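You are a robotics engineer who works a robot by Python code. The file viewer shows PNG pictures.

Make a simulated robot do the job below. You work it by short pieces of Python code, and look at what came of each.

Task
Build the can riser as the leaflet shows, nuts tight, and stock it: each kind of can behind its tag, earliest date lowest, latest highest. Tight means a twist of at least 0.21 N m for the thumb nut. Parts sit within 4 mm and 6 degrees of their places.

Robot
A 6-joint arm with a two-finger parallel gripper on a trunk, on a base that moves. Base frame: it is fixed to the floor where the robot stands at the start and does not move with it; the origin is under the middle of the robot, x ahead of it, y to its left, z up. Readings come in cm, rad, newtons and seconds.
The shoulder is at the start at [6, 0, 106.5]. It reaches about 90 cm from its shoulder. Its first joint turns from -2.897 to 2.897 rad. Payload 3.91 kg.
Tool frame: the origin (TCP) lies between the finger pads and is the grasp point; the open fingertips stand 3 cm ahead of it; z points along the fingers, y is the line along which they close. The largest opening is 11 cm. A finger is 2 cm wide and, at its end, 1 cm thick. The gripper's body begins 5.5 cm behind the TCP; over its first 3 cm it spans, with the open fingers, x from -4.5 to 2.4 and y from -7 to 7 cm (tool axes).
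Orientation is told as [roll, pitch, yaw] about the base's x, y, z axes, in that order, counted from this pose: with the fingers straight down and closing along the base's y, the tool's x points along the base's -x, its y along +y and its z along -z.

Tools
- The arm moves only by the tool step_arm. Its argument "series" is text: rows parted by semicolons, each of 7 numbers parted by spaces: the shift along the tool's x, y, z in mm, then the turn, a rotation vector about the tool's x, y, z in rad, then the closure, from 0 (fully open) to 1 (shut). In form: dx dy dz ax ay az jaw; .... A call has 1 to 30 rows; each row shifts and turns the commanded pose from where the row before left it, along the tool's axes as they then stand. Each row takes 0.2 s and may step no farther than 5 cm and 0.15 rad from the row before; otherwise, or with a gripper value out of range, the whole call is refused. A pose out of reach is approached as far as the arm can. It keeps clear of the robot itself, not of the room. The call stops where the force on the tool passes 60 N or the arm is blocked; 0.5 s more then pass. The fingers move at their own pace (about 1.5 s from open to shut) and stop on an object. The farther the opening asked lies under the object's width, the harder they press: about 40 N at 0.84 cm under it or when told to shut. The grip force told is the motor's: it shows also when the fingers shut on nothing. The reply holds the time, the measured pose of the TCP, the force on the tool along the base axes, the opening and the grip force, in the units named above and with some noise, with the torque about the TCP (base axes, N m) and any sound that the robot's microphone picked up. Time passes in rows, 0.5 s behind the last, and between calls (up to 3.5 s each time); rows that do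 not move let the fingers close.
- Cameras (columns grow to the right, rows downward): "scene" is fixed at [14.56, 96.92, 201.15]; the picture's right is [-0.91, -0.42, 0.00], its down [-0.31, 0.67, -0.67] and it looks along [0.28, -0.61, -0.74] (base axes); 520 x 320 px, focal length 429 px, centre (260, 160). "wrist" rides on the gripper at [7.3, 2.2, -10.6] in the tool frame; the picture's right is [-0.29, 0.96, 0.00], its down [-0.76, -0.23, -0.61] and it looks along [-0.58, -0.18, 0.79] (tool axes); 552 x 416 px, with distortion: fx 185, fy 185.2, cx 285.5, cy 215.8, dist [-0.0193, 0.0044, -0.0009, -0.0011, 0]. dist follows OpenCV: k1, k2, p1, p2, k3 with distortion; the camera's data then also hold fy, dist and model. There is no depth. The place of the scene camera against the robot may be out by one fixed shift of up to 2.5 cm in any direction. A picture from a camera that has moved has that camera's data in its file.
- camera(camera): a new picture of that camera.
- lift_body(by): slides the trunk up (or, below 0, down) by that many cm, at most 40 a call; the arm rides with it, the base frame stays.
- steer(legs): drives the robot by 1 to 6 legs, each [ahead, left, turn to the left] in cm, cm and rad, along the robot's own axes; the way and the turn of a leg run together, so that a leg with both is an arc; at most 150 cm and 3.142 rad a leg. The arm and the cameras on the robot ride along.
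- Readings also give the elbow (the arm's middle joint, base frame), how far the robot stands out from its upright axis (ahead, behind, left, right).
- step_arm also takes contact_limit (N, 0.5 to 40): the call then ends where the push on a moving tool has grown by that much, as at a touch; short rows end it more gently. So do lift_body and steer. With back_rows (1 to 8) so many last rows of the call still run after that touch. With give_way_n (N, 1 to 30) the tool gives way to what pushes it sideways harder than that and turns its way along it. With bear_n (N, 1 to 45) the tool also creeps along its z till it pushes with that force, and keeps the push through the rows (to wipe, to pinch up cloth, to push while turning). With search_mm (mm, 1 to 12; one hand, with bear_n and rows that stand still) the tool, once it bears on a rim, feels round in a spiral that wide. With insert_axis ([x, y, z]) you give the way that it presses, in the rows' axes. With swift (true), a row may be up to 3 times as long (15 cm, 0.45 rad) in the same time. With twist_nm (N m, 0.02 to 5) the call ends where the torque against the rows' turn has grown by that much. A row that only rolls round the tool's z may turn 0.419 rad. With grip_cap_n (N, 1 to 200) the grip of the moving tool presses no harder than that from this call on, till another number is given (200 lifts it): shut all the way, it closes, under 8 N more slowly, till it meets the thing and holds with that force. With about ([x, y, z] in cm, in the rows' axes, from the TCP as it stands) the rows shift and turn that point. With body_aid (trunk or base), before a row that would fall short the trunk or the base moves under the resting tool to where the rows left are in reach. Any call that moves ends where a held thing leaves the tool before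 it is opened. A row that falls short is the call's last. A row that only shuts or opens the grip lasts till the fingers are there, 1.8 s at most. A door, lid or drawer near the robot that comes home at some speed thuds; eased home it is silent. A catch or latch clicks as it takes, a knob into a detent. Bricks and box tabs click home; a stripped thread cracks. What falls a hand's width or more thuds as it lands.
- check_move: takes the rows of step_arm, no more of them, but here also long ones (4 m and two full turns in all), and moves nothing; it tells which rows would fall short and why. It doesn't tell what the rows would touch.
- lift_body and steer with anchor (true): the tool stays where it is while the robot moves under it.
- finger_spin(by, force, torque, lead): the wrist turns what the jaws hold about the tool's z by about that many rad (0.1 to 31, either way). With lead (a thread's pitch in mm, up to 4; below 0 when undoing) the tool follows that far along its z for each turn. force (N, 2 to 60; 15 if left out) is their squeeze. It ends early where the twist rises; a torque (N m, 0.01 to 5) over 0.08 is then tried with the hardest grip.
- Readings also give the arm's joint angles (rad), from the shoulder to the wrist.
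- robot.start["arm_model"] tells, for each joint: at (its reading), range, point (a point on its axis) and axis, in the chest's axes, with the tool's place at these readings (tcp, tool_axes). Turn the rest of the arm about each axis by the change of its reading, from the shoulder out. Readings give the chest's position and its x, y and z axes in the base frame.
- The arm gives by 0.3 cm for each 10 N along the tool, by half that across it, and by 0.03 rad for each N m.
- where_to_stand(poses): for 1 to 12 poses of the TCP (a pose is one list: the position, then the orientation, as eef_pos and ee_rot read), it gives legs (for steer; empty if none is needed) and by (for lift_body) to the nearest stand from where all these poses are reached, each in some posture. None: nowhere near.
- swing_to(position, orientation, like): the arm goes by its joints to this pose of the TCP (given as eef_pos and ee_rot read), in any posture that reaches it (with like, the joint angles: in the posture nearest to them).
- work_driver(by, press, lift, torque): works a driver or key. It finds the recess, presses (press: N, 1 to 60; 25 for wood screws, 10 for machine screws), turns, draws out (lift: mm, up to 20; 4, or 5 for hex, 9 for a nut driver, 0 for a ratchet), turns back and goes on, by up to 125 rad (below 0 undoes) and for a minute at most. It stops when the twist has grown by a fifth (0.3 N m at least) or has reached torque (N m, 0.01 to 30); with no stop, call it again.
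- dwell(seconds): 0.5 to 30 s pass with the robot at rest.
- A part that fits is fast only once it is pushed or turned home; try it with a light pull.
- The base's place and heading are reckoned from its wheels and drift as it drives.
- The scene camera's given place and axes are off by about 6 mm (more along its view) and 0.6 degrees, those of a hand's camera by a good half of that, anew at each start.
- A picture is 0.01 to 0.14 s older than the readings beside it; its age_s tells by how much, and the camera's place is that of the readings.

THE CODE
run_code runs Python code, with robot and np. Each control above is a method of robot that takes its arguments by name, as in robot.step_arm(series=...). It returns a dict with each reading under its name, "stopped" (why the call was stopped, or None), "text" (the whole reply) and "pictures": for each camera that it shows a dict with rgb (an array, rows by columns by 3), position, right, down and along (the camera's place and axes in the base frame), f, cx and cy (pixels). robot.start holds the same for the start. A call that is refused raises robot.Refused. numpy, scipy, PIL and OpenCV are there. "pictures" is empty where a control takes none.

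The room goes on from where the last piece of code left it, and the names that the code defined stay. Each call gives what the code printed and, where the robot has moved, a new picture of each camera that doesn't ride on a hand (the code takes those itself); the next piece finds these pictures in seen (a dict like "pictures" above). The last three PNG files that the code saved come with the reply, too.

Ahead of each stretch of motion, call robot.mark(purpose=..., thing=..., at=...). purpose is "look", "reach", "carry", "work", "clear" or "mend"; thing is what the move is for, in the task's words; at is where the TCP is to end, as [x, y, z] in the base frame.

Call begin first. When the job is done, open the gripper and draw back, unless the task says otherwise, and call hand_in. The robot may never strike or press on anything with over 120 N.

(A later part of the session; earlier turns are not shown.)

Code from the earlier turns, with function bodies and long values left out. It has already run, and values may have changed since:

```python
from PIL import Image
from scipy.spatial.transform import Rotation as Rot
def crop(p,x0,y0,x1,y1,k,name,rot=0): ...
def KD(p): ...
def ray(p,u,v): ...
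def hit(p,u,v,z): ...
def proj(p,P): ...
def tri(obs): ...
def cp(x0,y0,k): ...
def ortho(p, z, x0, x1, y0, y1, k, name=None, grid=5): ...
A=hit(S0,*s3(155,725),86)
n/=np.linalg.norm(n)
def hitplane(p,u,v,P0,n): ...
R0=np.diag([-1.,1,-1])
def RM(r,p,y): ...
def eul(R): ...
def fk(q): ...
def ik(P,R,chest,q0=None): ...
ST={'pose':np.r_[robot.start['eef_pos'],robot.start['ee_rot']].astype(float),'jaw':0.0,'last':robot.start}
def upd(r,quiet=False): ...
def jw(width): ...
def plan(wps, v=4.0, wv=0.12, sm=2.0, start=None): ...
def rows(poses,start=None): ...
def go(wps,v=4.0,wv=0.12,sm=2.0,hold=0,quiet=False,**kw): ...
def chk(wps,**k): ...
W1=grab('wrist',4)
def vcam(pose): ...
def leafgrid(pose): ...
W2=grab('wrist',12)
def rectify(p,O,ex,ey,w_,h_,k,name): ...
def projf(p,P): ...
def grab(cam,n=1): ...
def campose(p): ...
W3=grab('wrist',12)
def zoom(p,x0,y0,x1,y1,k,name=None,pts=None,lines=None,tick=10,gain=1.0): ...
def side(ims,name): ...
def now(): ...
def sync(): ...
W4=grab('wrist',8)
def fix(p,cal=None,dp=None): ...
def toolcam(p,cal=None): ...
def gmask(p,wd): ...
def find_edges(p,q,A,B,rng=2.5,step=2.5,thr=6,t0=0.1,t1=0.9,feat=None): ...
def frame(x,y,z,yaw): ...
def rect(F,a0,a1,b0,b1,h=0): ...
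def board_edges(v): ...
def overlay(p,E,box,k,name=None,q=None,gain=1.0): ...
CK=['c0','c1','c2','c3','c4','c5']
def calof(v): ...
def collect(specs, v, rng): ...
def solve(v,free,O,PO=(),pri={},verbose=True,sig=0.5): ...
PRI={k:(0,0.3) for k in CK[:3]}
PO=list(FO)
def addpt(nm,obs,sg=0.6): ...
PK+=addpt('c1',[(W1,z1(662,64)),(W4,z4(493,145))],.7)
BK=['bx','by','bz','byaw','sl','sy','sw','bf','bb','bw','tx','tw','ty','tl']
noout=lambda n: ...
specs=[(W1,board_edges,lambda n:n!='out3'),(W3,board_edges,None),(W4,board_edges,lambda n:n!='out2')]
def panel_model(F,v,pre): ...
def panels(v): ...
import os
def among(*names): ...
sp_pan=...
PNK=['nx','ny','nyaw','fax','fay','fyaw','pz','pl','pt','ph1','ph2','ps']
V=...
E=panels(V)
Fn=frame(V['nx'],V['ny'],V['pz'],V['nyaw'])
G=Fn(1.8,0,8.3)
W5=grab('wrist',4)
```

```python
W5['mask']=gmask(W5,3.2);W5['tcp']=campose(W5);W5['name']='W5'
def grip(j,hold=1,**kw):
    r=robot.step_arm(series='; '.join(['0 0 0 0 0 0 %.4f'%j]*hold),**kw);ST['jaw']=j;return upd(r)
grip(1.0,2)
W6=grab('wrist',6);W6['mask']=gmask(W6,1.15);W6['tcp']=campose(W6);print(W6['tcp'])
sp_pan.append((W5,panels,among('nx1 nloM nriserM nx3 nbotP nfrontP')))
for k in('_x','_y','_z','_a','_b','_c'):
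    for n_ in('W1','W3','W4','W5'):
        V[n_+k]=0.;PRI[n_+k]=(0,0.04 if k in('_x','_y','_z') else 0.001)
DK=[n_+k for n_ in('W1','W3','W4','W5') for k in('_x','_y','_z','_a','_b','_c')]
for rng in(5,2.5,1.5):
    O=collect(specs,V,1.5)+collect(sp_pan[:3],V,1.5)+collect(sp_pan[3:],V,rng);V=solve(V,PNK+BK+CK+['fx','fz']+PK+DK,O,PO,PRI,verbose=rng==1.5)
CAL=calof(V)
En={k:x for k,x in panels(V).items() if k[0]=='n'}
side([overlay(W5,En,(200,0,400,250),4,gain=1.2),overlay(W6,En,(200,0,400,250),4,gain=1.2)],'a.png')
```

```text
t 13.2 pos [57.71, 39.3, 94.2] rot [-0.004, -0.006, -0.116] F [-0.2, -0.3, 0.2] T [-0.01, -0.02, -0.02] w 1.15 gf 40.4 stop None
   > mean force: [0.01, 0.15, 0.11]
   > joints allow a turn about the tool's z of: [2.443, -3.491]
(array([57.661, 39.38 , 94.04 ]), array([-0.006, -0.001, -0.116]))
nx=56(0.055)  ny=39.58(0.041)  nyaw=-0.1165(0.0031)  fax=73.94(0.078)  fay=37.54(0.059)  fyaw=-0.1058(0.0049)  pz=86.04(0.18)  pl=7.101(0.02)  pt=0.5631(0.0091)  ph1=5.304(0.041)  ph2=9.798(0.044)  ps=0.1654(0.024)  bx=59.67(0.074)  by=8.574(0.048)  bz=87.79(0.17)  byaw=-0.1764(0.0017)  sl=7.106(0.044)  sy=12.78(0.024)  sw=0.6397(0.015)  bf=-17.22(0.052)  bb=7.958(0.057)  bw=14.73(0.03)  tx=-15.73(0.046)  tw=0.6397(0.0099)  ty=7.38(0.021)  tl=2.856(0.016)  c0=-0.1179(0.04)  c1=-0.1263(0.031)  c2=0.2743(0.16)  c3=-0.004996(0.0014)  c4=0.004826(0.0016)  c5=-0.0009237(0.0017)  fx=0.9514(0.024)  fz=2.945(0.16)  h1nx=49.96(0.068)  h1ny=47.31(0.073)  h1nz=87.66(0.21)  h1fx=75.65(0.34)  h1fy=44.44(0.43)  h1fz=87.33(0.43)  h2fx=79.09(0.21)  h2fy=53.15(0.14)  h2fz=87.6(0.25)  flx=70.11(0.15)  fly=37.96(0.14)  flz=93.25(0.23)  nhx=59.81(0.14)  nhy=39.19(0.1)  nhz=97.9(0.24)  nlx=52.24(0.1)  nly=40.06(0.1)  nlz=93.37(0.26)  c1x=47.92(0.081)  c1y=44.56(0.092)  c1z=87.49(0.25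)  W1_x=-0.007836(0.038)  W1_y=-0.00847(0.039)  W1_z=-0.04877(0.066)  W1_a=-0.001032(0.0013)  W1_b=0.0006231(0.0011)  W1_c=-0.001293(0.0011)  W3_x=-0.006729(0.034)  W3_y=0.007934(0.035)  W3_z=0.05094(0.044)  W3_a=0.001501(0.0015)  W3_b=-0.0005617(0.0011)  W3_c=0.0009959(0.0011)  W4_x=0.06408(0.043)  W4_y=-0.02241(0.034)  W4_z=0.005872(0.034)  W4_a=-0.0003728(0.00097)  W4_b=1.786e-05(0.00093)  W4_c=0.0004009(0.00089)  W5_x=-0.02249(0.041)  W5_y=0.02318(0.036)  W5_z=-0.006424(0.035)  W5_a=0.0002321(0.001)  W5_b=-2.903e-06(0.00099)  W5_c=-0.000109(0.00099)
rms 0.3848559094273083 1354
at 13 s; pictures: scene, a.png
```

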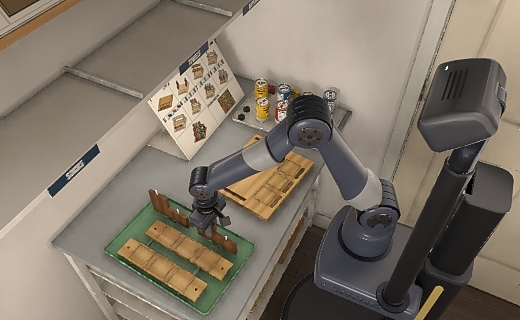

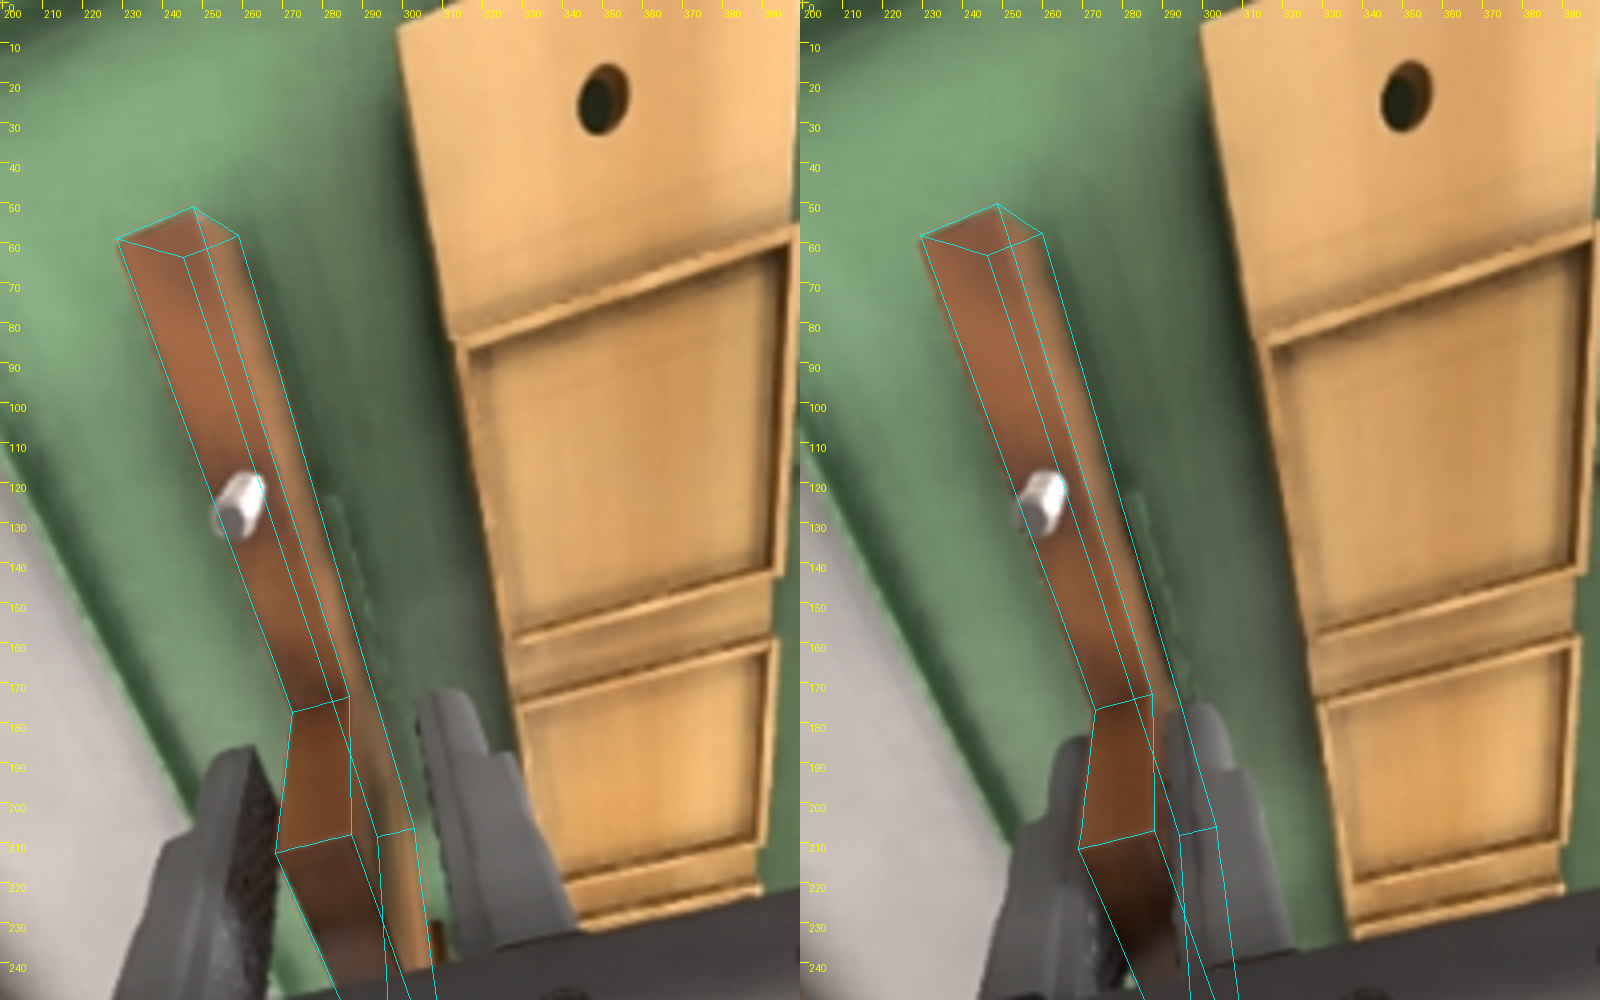

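```python
sync()
def Fb(a,b_,h=0): return frame(V['bx'],V['by'],V['bz'],V['byaw'])(a,b_,h)
T=Fb(1.67,-V['sy'],9.0);p0=ST['pose'];by=V['byaw']
robot.mark(purpose='carry',thing='side panel to the right slot',at=list(T-[0,0,2.2]))
go([(p0[0],p0[1],100,0,0,p0[5],1,2.5),(T[0],T[1],100,0,0,by,1),(*T,0,0,by,1,2.0)],v=4.5)
W7=grab('wrist',6);W7['mask']=gmask(W7,1.15);W7['tcp']=campose(W7);print(T,W7['tcp'])
def inhand(p,v,pre='h'):
    P,E_=p['tcp'];R=RM(*E_)@R0.T
    Rl=Rot.from_euler('xyz',[v['hr'],v['hp'],v['hyaw']]).as_matrix()
    return lambda a,b_,h=0:P+R@(np.array([v['hx'],v['hy'],v['hz']])+Rl@np.array([a,b_,h]))
V.update(hx=-1.67,hy=0.,hz=-8.0,hr=0.,hp=0.,hyaw=0.)
E=panel_model(inhand(W7,V),V,'h');E.update(board_edges(V))
overlay(W7,E,(200,0,400,250),5,'a.png',gain=1.2);crop(W7,0,0,552,280,2,'b.png',180)
```

```text
t 17.5 pos [59.06, -4.21, 96.7] rot [0.002, -0.001, -0.175] F [0.4, 0.4, -1.3] T [0.0, -0.01, 0.0] w 1.15 gf 39.9 stop None
   > joints allow a turn about the tool's z of: [3.316, -2.618]
[59.072 -4.297 96.795] (array([58.986, -4.219, 96.631]), array([ 0.005,  0.001, -0.174]))
at 18 s; pictures: scene, a.png, b.png
```

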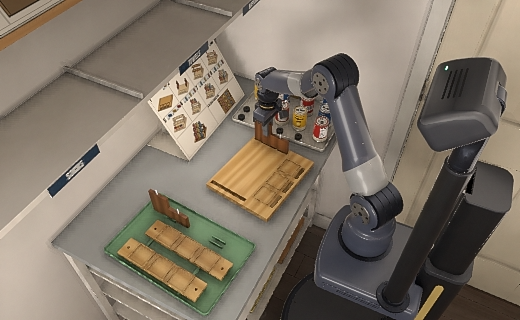

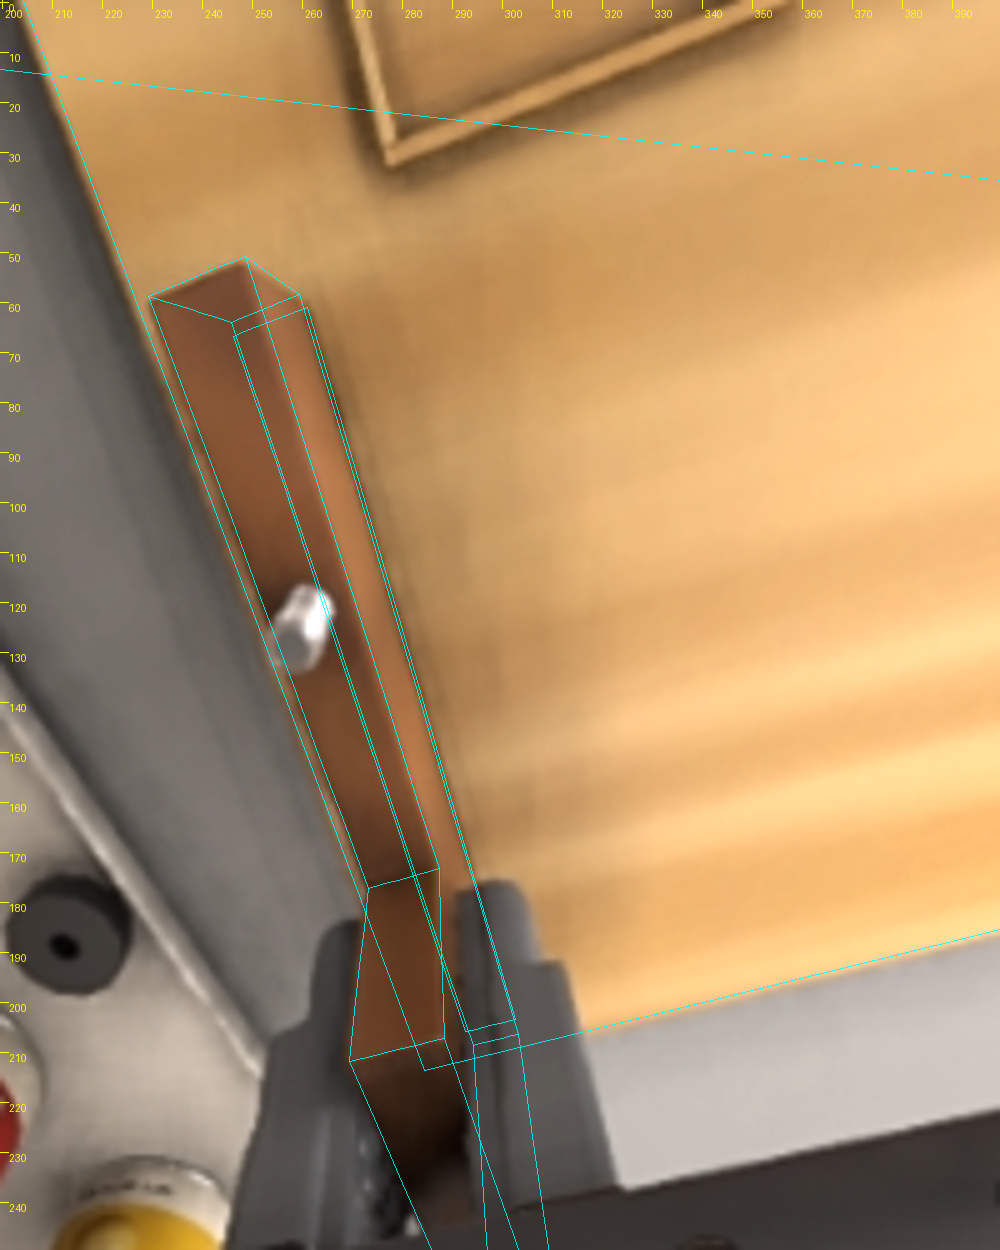

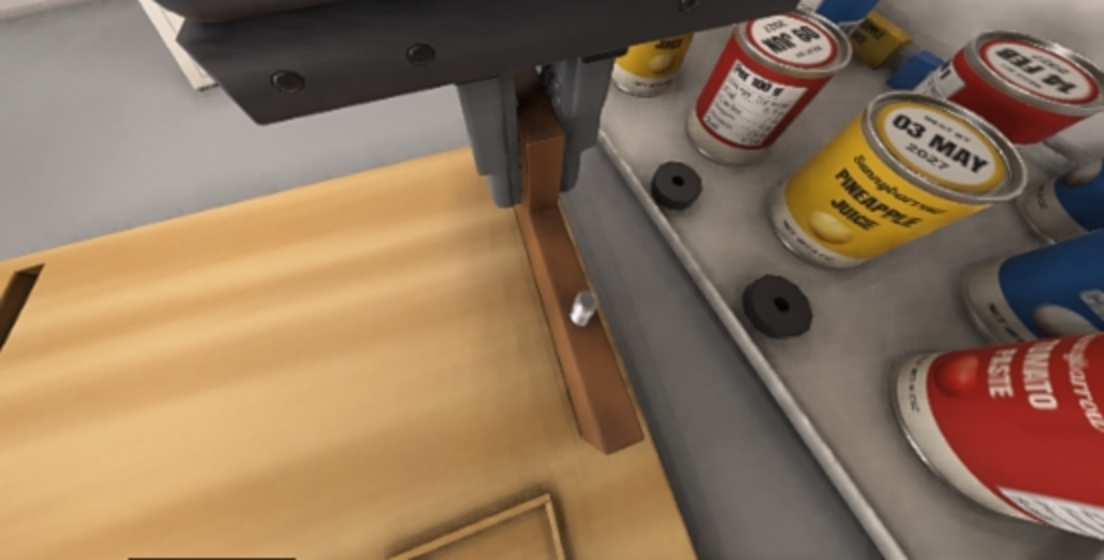

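```python
W7['name']='W7'
def addview(p,nm,sp=0.04,sr=0.001):
    p['name']=nm;ks=[nm+k for k in('_x','_y','_z','_a','_b','_c')]
    for i,k in enumerate(ks):V[k]=0.;PRI[k]=(0,sp if i<3 else sr)
    return ks
def held_in(p,model):
    def fn(v):
        dp=np.array([v.get(p['name']+k,0) for k in('_x','_y','_z','_a','_b','_c')])
        P,E_=p['tcp'];q={'tcp':(P+dp[:3],eul(Rot.from_rotvec(dp[3:]).as_matrix()@RM(*E_)))}
        return model(inhand(q,v),v,'h')
    return fn
DK+=addview(W7,'W7')
HK=['hx','hy','hz','hr','hp','hyaw']
PRI.update(hx=(-1.67,.1),hy=(0,.03),hz=(-8.0,.1),hr=(0,.004),hp=(0,.005),hyaw=(0,.004))
specs.append((W7,board_edges,among('out1 slotL0 slotL1 slotL2')))
hp7=held_in(W7,panel_model)
# right rim of the board only ahead of the panel
def board_extra(v):
    F=frame(v['bx'],v['by'],v['bz'],v['byaw']);return {'r':(F(-10,-v['bw']),F(-7.2,-v['bw']))}
specs.append((W7,board_extra,None))
for rng in(2.5,1.5):
    O=collect(specs,V,rng)+collect(sp_pan,V,1.5)+collect([(W7,hp7,among('hx1 hloM hriserM hx3 hfrontP hloP'))],V,rng)
    V=solve(V,HK+PNK+BK+CK+['fx','fz']+PK+DK,O,PO,PRI,verbose=False)
CAL=calof(V)
print({k:round(V[k],4) for k in HK+BK+CK+['pl','pt']+DK[-6:]})
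def inboard(P):
    d=np.array(P)-[V['bx'],V['by'],V['bz']];c_,s_=np.cos(V['byaw']),np.sin(V['byaw']);return np.array([c_*d[0]+s_*d[1],-s_*d[0]+c_*d[1],d[2]])
Eh=hp7(V)
print('front',inboard(np.mean(Eh['hx0'],0)),'back',inboard(np.mean(Eh['hx5'],0)),V['sy'])
```

```text
{'hx': np.float64(-1.6429), 'hy': np.float64(-0.006), 'hz': np.float64(-7.9505), 'hr': np.float64(0.0005), 'hp': np.float64(0.0011), 'hyaw': np.float64(0.0013), 'bx': np.float64(59.6735), 'by': np.float64(8.5367), 'bz': np.float64(87.676), 'byaw': np.float64(-0.176), 'sl': np.float64(7.1439), 'sy': np.float64(12.7865), 'sw': np.float64(0.6375), 'bf': np.float64(-17.1849), 'bb': np.float64(7.9458), 'bw': np.float64(14.7478), 'tx': np.float64(-15.6802), 'tw': np.float64(0.6478), 'ty': np.float64(7.3844), 'tl': np.float64(2.8539), 'c0': np.float64(-0.1348), 'c1': np.float64(-0.1), 'c2': np.float64(0.3759), 'c3': np.float64(-0.0035), 'c4': np.float64(0.0059), 'c5': np.float64(-0.0005), 'pl': np.float64(7.0945), 'pt': np.float64(0.5629), 'W7_x': np.float64(-0.0202), 'W7_y': np.float64(0.012), 'W7_z': np.float64(-0.0917), 'W7_a': np.float64(-0.0003), 'W7_b': np.float64(0.0002), 'W7_c': np.float64(-0.0)}
front [ -7.214 -12.673   0.933] back [  6.975 -12.621   0.898] 12.78645492443174
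at 18 s; pictures: none, as the robot has not moved
```

```python
def bvec(a,b_): 
    c_,s_=np.cos(V['byaw']),np.sin(V['byaw']);return np.array([a*c_-b_*s_,a*s_+b_*c_,0])
p0=ST['pose'].copy();P=p0[:3]+bvec(0.12,-0.135);yw=p0[5]-0.003
r=go([(P[0],P[1],P[2]-0.4,0,0,yw,1,0.4),(P[0],P[1],P[2]-2.9,0,0,yw,1,0.4)],sm=1,contact_limit=10)
print(now(),W7['tcp'][0][2]-now()[2])
W8=grab('wrist',4);zoom(W8,200,0,400,250,4,'a.png',gain=1.2)
```

```text
t 19.8 pos [59.21, -4.44, 94.57] rot [0.009, -0.007, -0.175] F [-0.5, 2.2, 0.4] T [0.08, -0.05, 0.03] w 1.15 gf 39.9 stop stopped in row 9: the force on the tool changed by as much as was asked; the commanded pose now lies on the row's line, as far along as the tool got
   > joints allow a turn about the tool's z of: [3.316, -2.618]
   > stopped in row 9: the force on the tool changed by as much as was asked; the commanded pose now lies on the row's line, as far along as the tool got
[59.073 -4.395 94.453  0.009 -0.003 -0.175] 2.1786190228831828
at 20 s; pictures: scene, a.png
```

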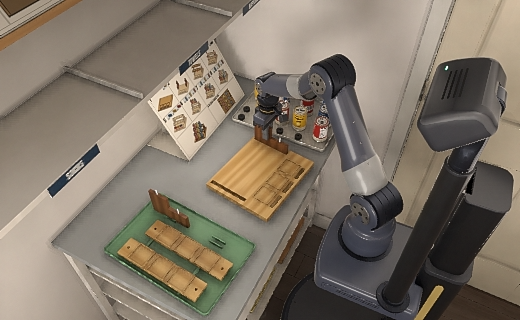

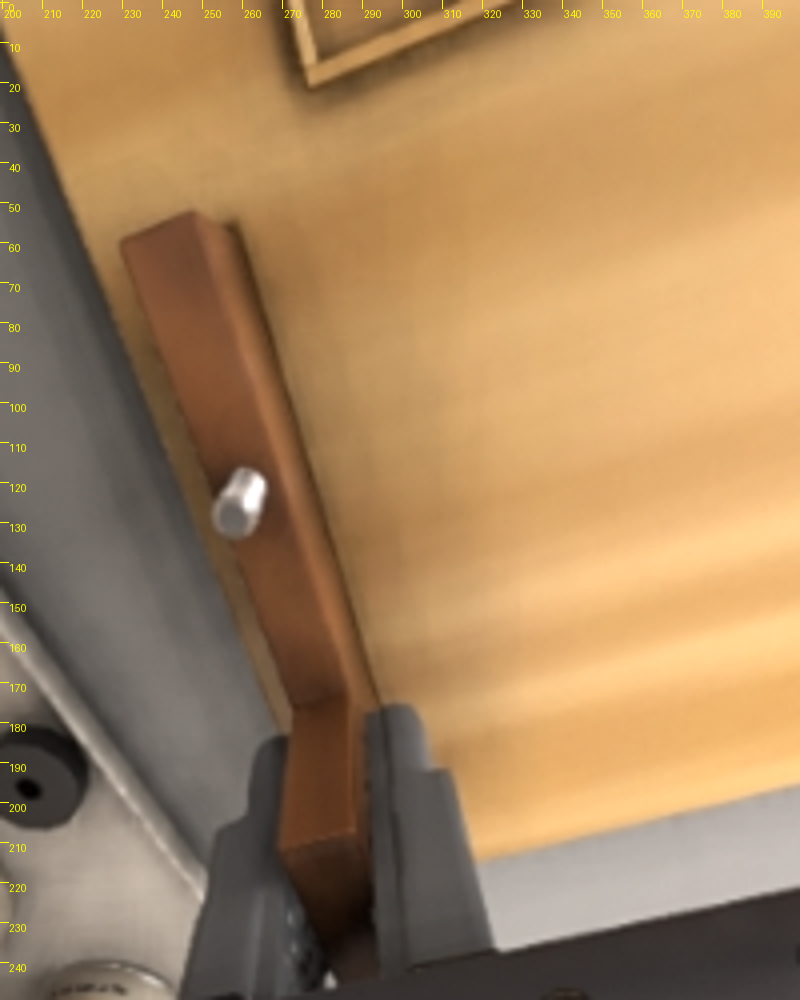

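```python
sync();p0=ST['pose'].copy();P=p0[:3]+bvec(0,0.06)
robot.mark(purpose='work',thing='side panel: press home',at=list(P))
r=go([(P[0],P[1],P[2]-0.9,0.003,0,p0[5],1,0.25)],sm=1,contact_limit=22)
print(now())
```

```text
t 21.0 pos [59.23, -4.41, 94.56] rot [0.006, -0.004, -0.175] F [-4.6, 2.5, 19.5] T [0.11, -0.03, 0.01] w 1.15 gf 39.6 stop None
   > joints allow a turn about the tool's z of: [3.316, -2.618]
[59.065 -4.334 94.483  0.004 -0.002 -0.176]
at 21 s; pictures: scene
```

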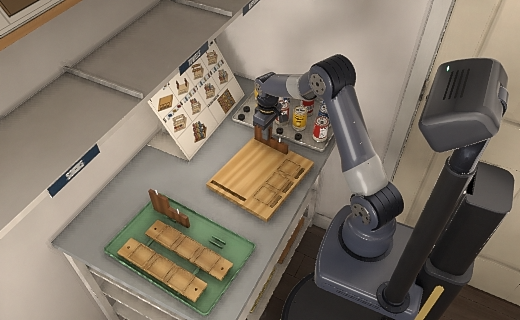

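```python
q2=fix(W2)
r180=lambda X,Y:(551-(X/2-.5),415-(Y/2-.5))
for uv in [(5,324),(90,309),(170,293)]: print(hitplane(q2,*r180(*uv),A,n))
for uv in [(5,808),(220,745),(830,575)]: print(hit(q2,*r180(*uv),85.7))
print('right wall foot',[hit(q2,*r180(*uv),85.7) for uv in [(830,572),(995,668)]])
q3=fix(W3);print([hit(q3,*r180(*uv),85.7) for uv in [(5,362),(175,325)]])
Ff=frame(V['fax'],V['fay'],V['pz'],V['fyaw']);G=Ff(1.65,0,8.0);print(G,V['pz'],V['fyaw'])
print(ik(G+[0,0,8],RM(0,0,V['fyaw']),np.array([9.1,20.4,106.45])))
```

```text
[101.766  31.181 129.499]
[101.43   24.493 129.424]
[101.094  17.808 129.487]
[105.223  46.325  85.7  ]
[103.177  26.291  85.7  ]
[ 96.124 -40.17   85.7  ]
right wall foot [array([ 96.514, -40.634,  85.7  ]), array([ 82.557, -39.271,  85.7  ])]
[array([104.031,  58.433,  85.7  ]), array([103.4  ,  40.912,  85.7  ])]
[75.578 37.364 94.017] 86.01744855659707 -0.107671830357885
(array([-0.27,  1.02,  0.  ,  0.62, -0.  ,  1.5 ,  0.38]), 0.0, [[44.0, 28.0, 128.0], [76.0, 37.0, 123.0]])
at 21 s; pictures: none, as the robot has not moved
```

```python
p0=now();c0=ST['pose'].copy()
robot.mark(purpose='clear',thing='side panel',at=[p0[0],p0[1],103])
go([(p0[0],p0[1],p0[2]-0.05,0,0,p0[5],1,0.6)],sm=1,quiet=True)
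grip(jw(4.2),1)
fy=V['fyaw'];A1=Ff(-8,0,0)
robot.mark(purpose='reach',thing='second side panel',at=list(G))
go([(p0[0],p0[1],103.5,0,0,p0[5],jw(4.2),3),(A1[0]-1,A1[1]-8,103,0,0,fy,jw(4.2)),(A1[0]+1,A1[1],101.5,0,0,fy,jw(4.2)),(G[0],G[1],97,0,0,fy,jw(3.6),3),(*G,0,0,fy,jw(3.4),2)],v=4.5)
W9=grab('wrist',4);W9['mask']=gmask(W9,3.4);W9['tcp']=campose(W9);print(W9['tcp'])
overlay(W9,{k:x for k,x in panels(V).items() if k[0]=='f'},(200,0,400,250),4,'a.png',gain=1.2)
```

```text
t 22.6 pos [59.25, -4.44, 94.54] rot [-0.009, 0.002, -0.18] F [0.2, 0.1, -0.3] T [-0.01, -0.02, -0.03] w 4.18 gf 0.1 stop None
   > mean force: [0.24, 0.73, 0.42]
   > joints allow a turn about the tool's z of: [3.316, -2.618]
t 27.2 pos [75.84, 37.25, 93.71] rot [-0.003, 0.005, -0.113] F [0.6, 1.2, 0.3] T [-0.02, 0.0, 0.01] w 3.48 gf 0.0 stop None
   > joints allow a turn about the tool's z of: [2.618, -3.316]
(array([75.698, 37.505, 93.703]), array([-0.   ,  0.007, -0.114]))
at 27 s; pictures: scene, a.png
```

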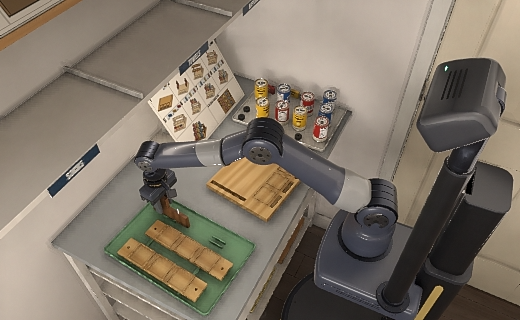

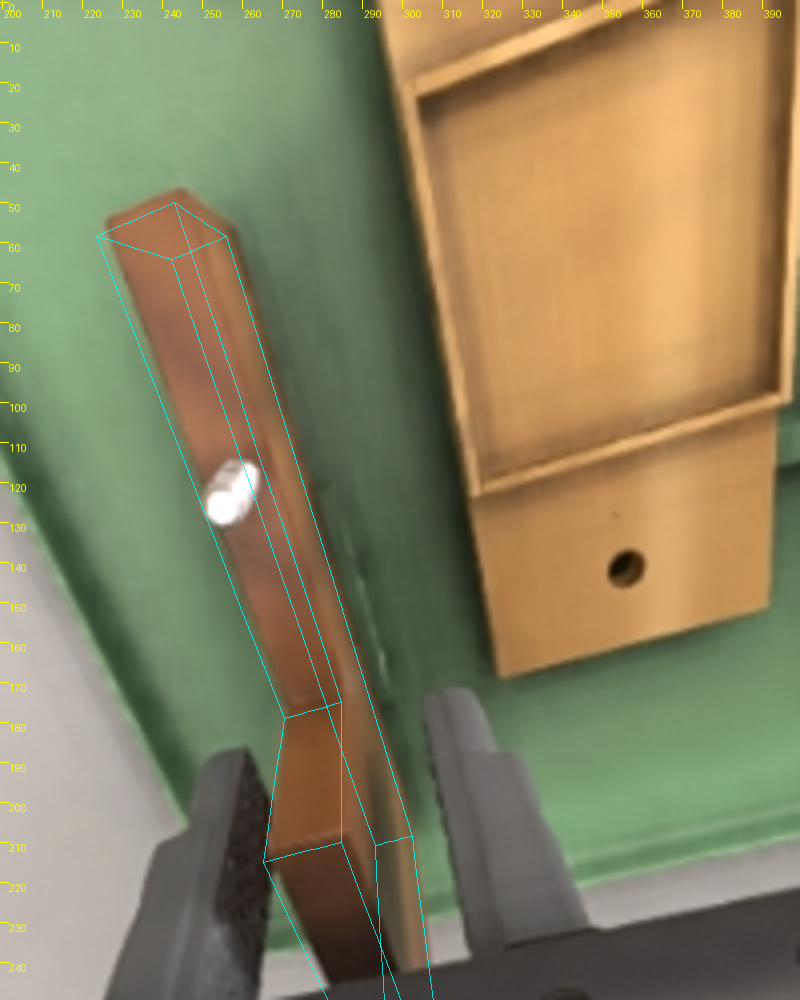

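```python
grip(1.0,1)
sync();p0=ST['pose'].copy();by=V['byaw']
T=Fb(1.8,V['sy'],8.7)
robot.mark(purpose='carry',thing='second side panel to the left slot',at=list(T-[0,0,2.2]))
go([(p0[0],p0[1],98.7,0,0,p0[5],1,2.5),(T[0],T[1],99.2,0,0,by,1),(*T,0,0,by,1,2.0)],v=4)
def shot(wd,nm,n=6):
    p=grab('wrist',n);p['mask']=gmask(p,wd);p['tcp']=campose(p);p['name']=nm;return p
W10=shot(1.15,'W10');print(T,W10['tcp'])
V1=dict(V)
V.update(hx=-1.85,hz=-7.7)
E=panel_model(inhand(W10,V),V,'h');E.update(board_edges(V))
overlay(W10,E,(200,0,400,250),5,'a.png',gain=1.2);crop(W10,0,0,552,280,2,'b.png',180)
```

```text
t 28.0 pos [75.89, 37.21, 93.71] rot [-0.003, 0.005, -0.113] F [1.2, -0.6, -0.2] T [0.05, -0.01, -0.01] w 1.17 gf 40.1 stop None
   > mean force: [-0.05, -0.1, 0.06]
   > joints allow a turn about the tool's z of: [2.618, -3.316]
t 30.6 pos [63.83, 20.73, 96.53] rot [0.001, -0.005, -0.175] F [-0.2, -0.5, -1.1] T [-0.02, -0.01, 0.02] w 1.17 gf 39.6 stop None
   > joints allow a turn about the tool's z of: [2.793, -3.142]
[63.685 20.81  96.376] (array([63.718, 20.747, 96.27 ]), array([-0.001, -0.004, -0.176]))
at 31 s; pictures: scene, a.png, b.png
```

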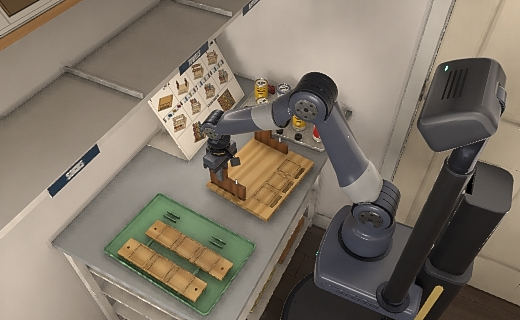

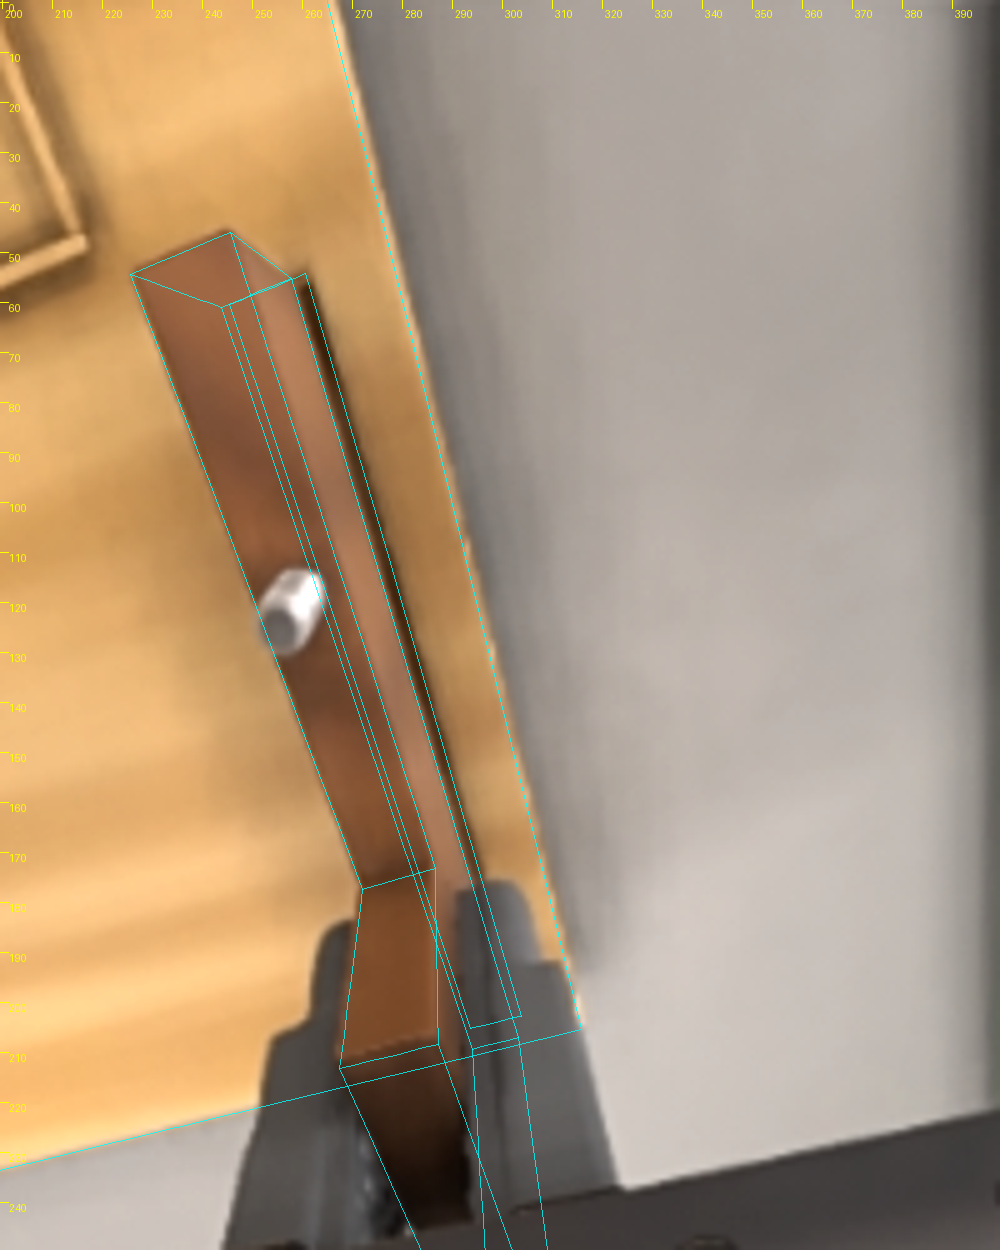

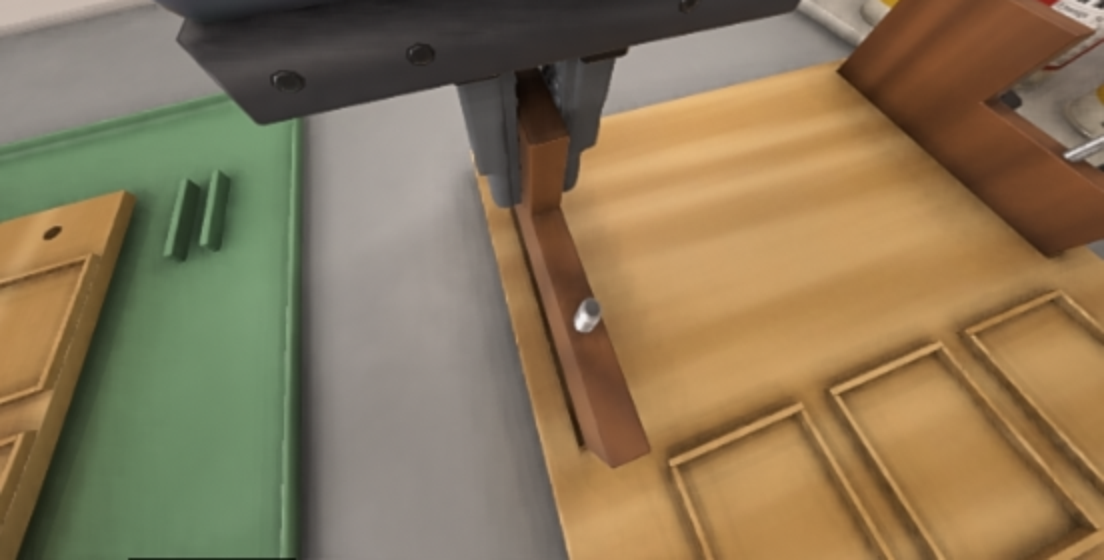

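```python
k10=addview(W10,'W10',0.1,0.002)
PRI.update(hx=(-1.85,.1),hz=(-7.7,.1),hp=(-0.005,.005))
hp10=held_in(W10,panel_model)
def board_extra2(v):
    F=frame(v['bx'],v['by'],v['bz'],v['byaw']);return {'b':(F(v['bb'],-11),F(v['bb'],10)),'l':(F(-10,v['bw']),F(4,v['bw'])),'s':(F(-6.8,v['sy']+v['sw']),F(3,v['sy']+v['sw']))}
for rng in(2.5,1.5):
    O=collect([(W10,board_extra2,None)],V,rng)+collect([(W10,hp10,among('hx1 hloM hriserM hx3 hfrontP hloP hbotP'))],V,rng)
    V=solve(V,HK+k10,O,(),PRI,verbose=rng<2)
Eh=hp10(V)
print('front',inboard(np.mean(Eh['hx0'],0)),'back',inboard(np.mean(Eh['hx5'],0)),V['sy'])
E=dict(Eh);E.update(board_edges(V))
dp=np.array([V[k] for k in k10])
side([overlay(W10,E,(215,35,285,105),11,q=fix(W10,None,dp),gain=1.2),zoom(W10,215,35,285,105,11,gain=1.2)],'a.png')
```

```text
hx=-1.793(0.027)  hy=0.01309(0.019)  hz=-7.616(0.11)  hr=0.0008179(0.0031)  hp=-0.0043(0.0046)  hyaw=-7.949e-05(0.0029)  W10_x=0.03923(0.07)  W10_y=-0.09114(0.03)  W10_z=0.02028(0.088)  W10_a=-0.000491(0.002)  W10_b=-0.0001942(0.002)  W10_c=0.0002324(0.0019)
rms 0.22191321780351625 211
front [-6.959 12.64   0.933] back [ 7.23  12.649  1.05 ] 12.78645492443174
at 31 s; pictures: a.png
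```

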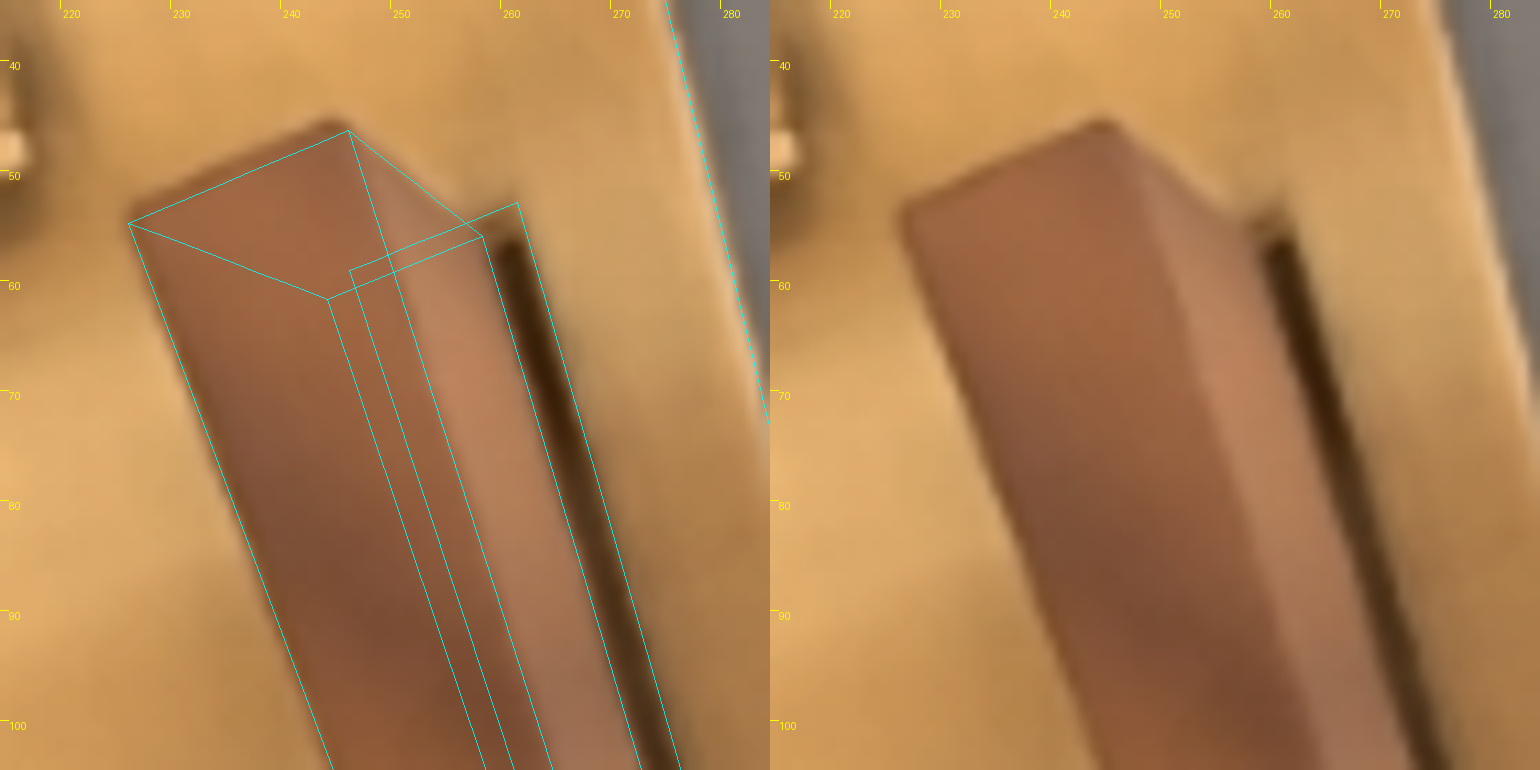

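```python
p0=ST['pose'].copy();P=p0[:3]+bvec(-0.02,0.13);yw=p0[5]
r=go([(P[0],P[1],P[2]-0.4,0,0.006,yw,1,0.4),(P[0],P[1],P[2]-2.9,0,0.006,yw,1,0.4)],sm=1,contact_limit=12)
print(now(),W10['tcp'][0][2]-now()[2])
W11=shot(1.15,'W11',4);zoom(W11,200,0,400,250,4,'a.png',gain=1.2)
```

```text
t 33.2 pos [63.83, 20.84, 94.31] rot [0.0, 0.007, -0.175] F [-1.1, 0.2, -0.7] T [-0.01, 0.0, -0.02] w 1.17 gf 39.8 stop stopped in row 9: the force on the tool changed by as much as was asked; the commanded pose now lies on the row's line, as far along as the tool got
   > joints allow a turn about the tool's z of: [2.793, -3.142]
   > stopped in row 9: the force on the tool changed by as much as was asked; the commanded pose now lies on the row's line, as far along as the tool got
[63.825 20.982 94.12  -0.001  0.009 -0.174] 2.1500373223671545
at 33 s; pictures: scene, a.png
```

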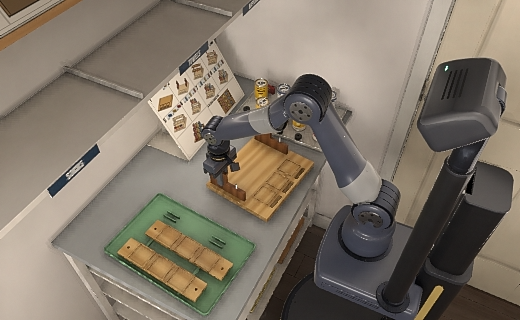

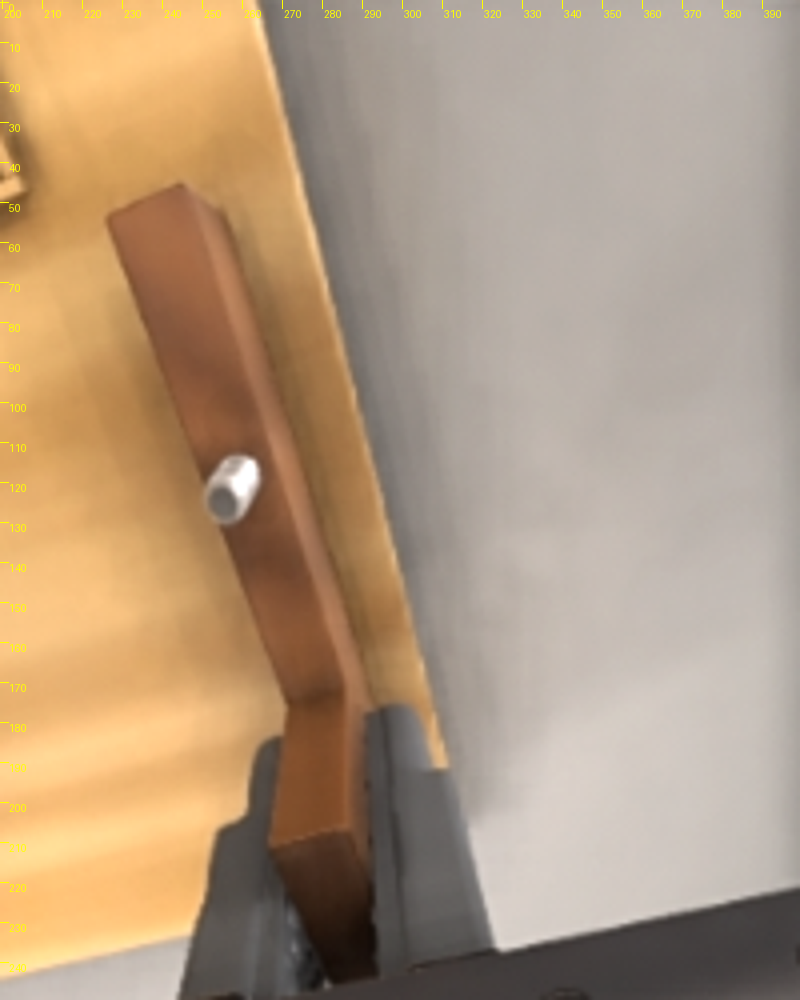

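```python
ortho(fix(W4),87.5,44,84,40,64,28,'a.png',grid=2)
W9['name']='W9';W10['name']='W10'
side([ortho(fix(W5),87.5,44,84,40,64,22,grid=2),ortho(fix(W9),87.5,44,84,40,64,22,grid=2),ortho(fix(W10),87.5,44,84,40,64,22,grid=2)],'b.png')
```

```text
at 33 s; pictures: a.png, b.png
```

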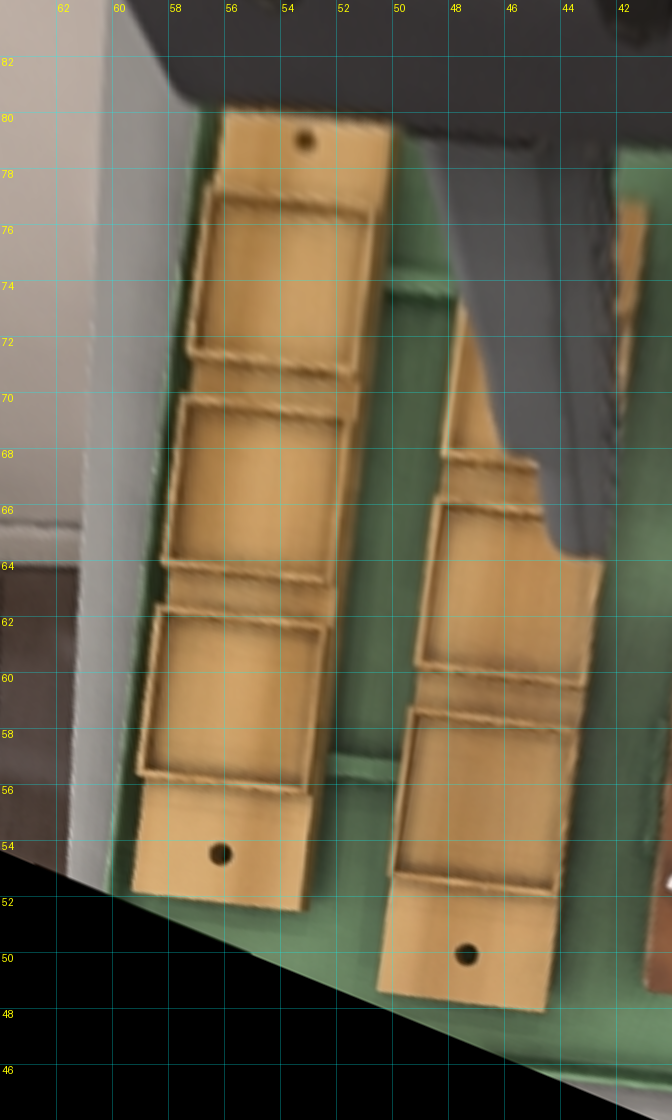

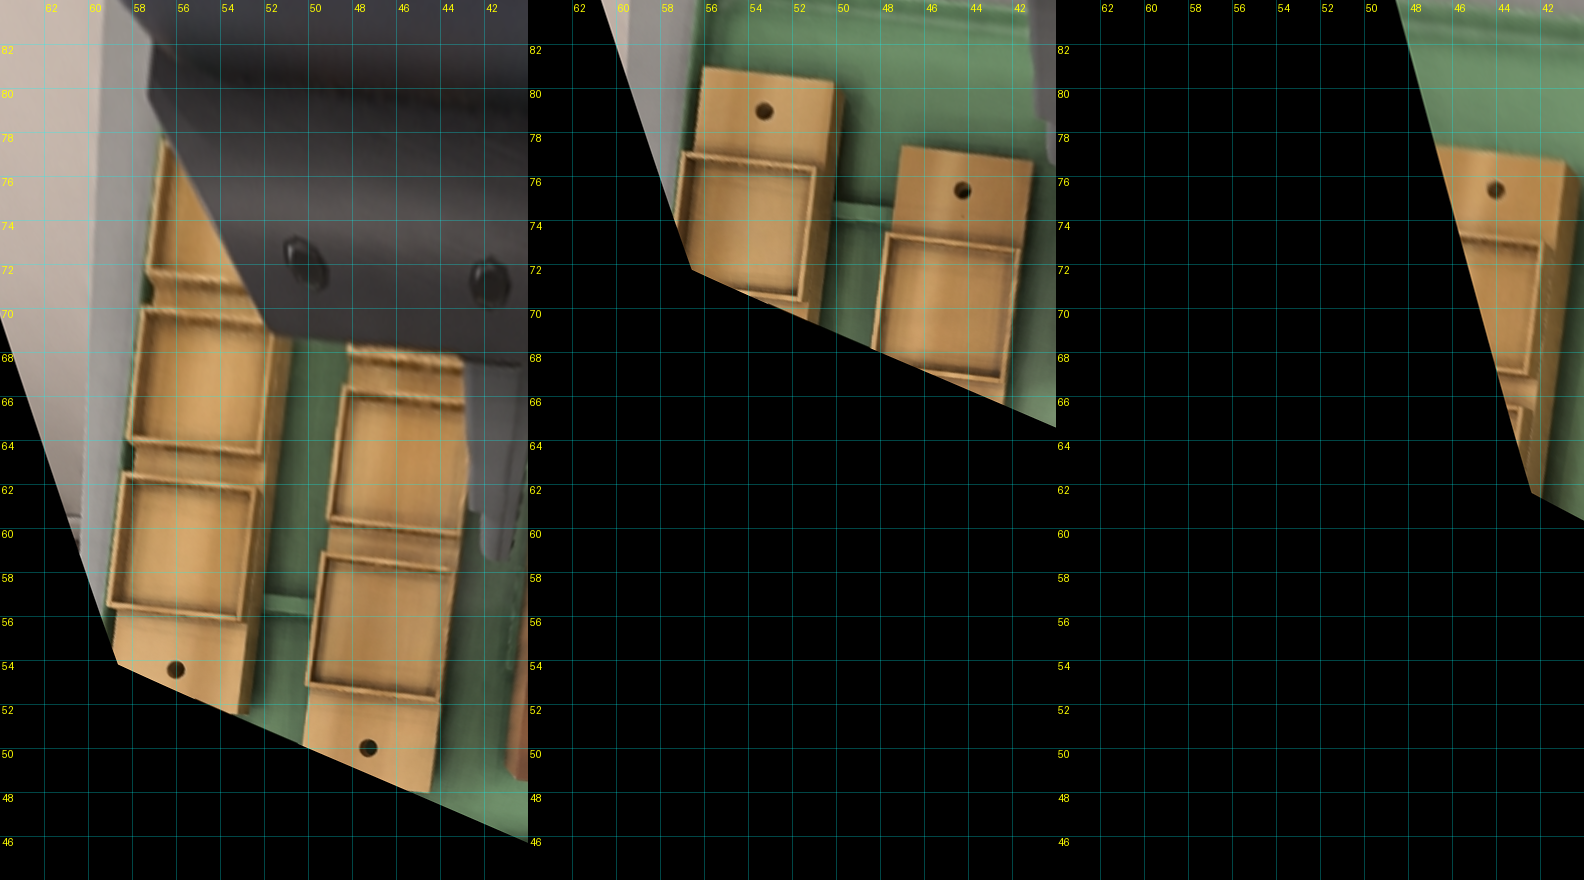

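```python
sync();p0=ST['pose'].copy()
robot.mark(purpose='work',thing='second side panel: press home',at=list(p0[:3]))
r=go([(p0[0],p0[1],p0[2]-0.7,0,0.006,p0[5],1,0.35)],sm=1,contact_limit=22)
p1=now();print(p1)
robot.mark(purpose='clear',thing='second side panel',at=[p0[0],p0[1],103])
go([(p0[0],p0[1],p1[2]-0.05,0,0.006,p0[5],1,0.6)],sm=1,quiet=True)
grip(jw(4.2),1)
PL_rel=now()
sync()
robot.mark(purpose='reach',thing='tread',at=[62.66,45.8,89.4])
go([(p0[0],p0[1],104,0,0,p0[5],jw(6),3),(62.66,45.8,103,0,0,-0.121,jw(8))],v=4.5)
W12=shot(8,'W12');print(W12['tcp']);crop(W12,0,0,552,280,3,'a.png',180)
```

```text
t 34.1 pos [63.82, 20.84, 94.3] rot [0.0, 0.007, -0.177] F [2.1, -2.5, 15.3] T [-0.05, 0.4, -0.01] w 1.17 gf 39.8 stop None
   > joints allow a turn about the tool's z of: [2.793, -3.142]
[63.828 20.995 94.111 -0.001  0.008 -0.174]
t 35.9 pos [63.75, 20.83, 94.11] rot [-0.003, -0.007, -0.173] F [0.6, 0.0, -0.7] T [0.0, 0.03, 0.02] w 4.16 gf 0.0 stop None
   > mean force: [0.34, -0.29, 0.89]
   > joints allow a turn about the tool's z of: [2.793, -3.142]
t 38.6 pos [62.95, 45.95, 103.16] rot [-0.002, -0.006, -0.125] F [-0.5, 0.4, -0.5] T [0.0, 0.0, -0.02] w 7.99 gf 0.1 stop None
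   > joints allow a turn about the tool's z of: [2.269, -3.491]
(array([ 62.776,  45.981, 102.935]), array([-0.001, -0.004, -0.123]))
at 39 s; pictures: scene, a.png
```

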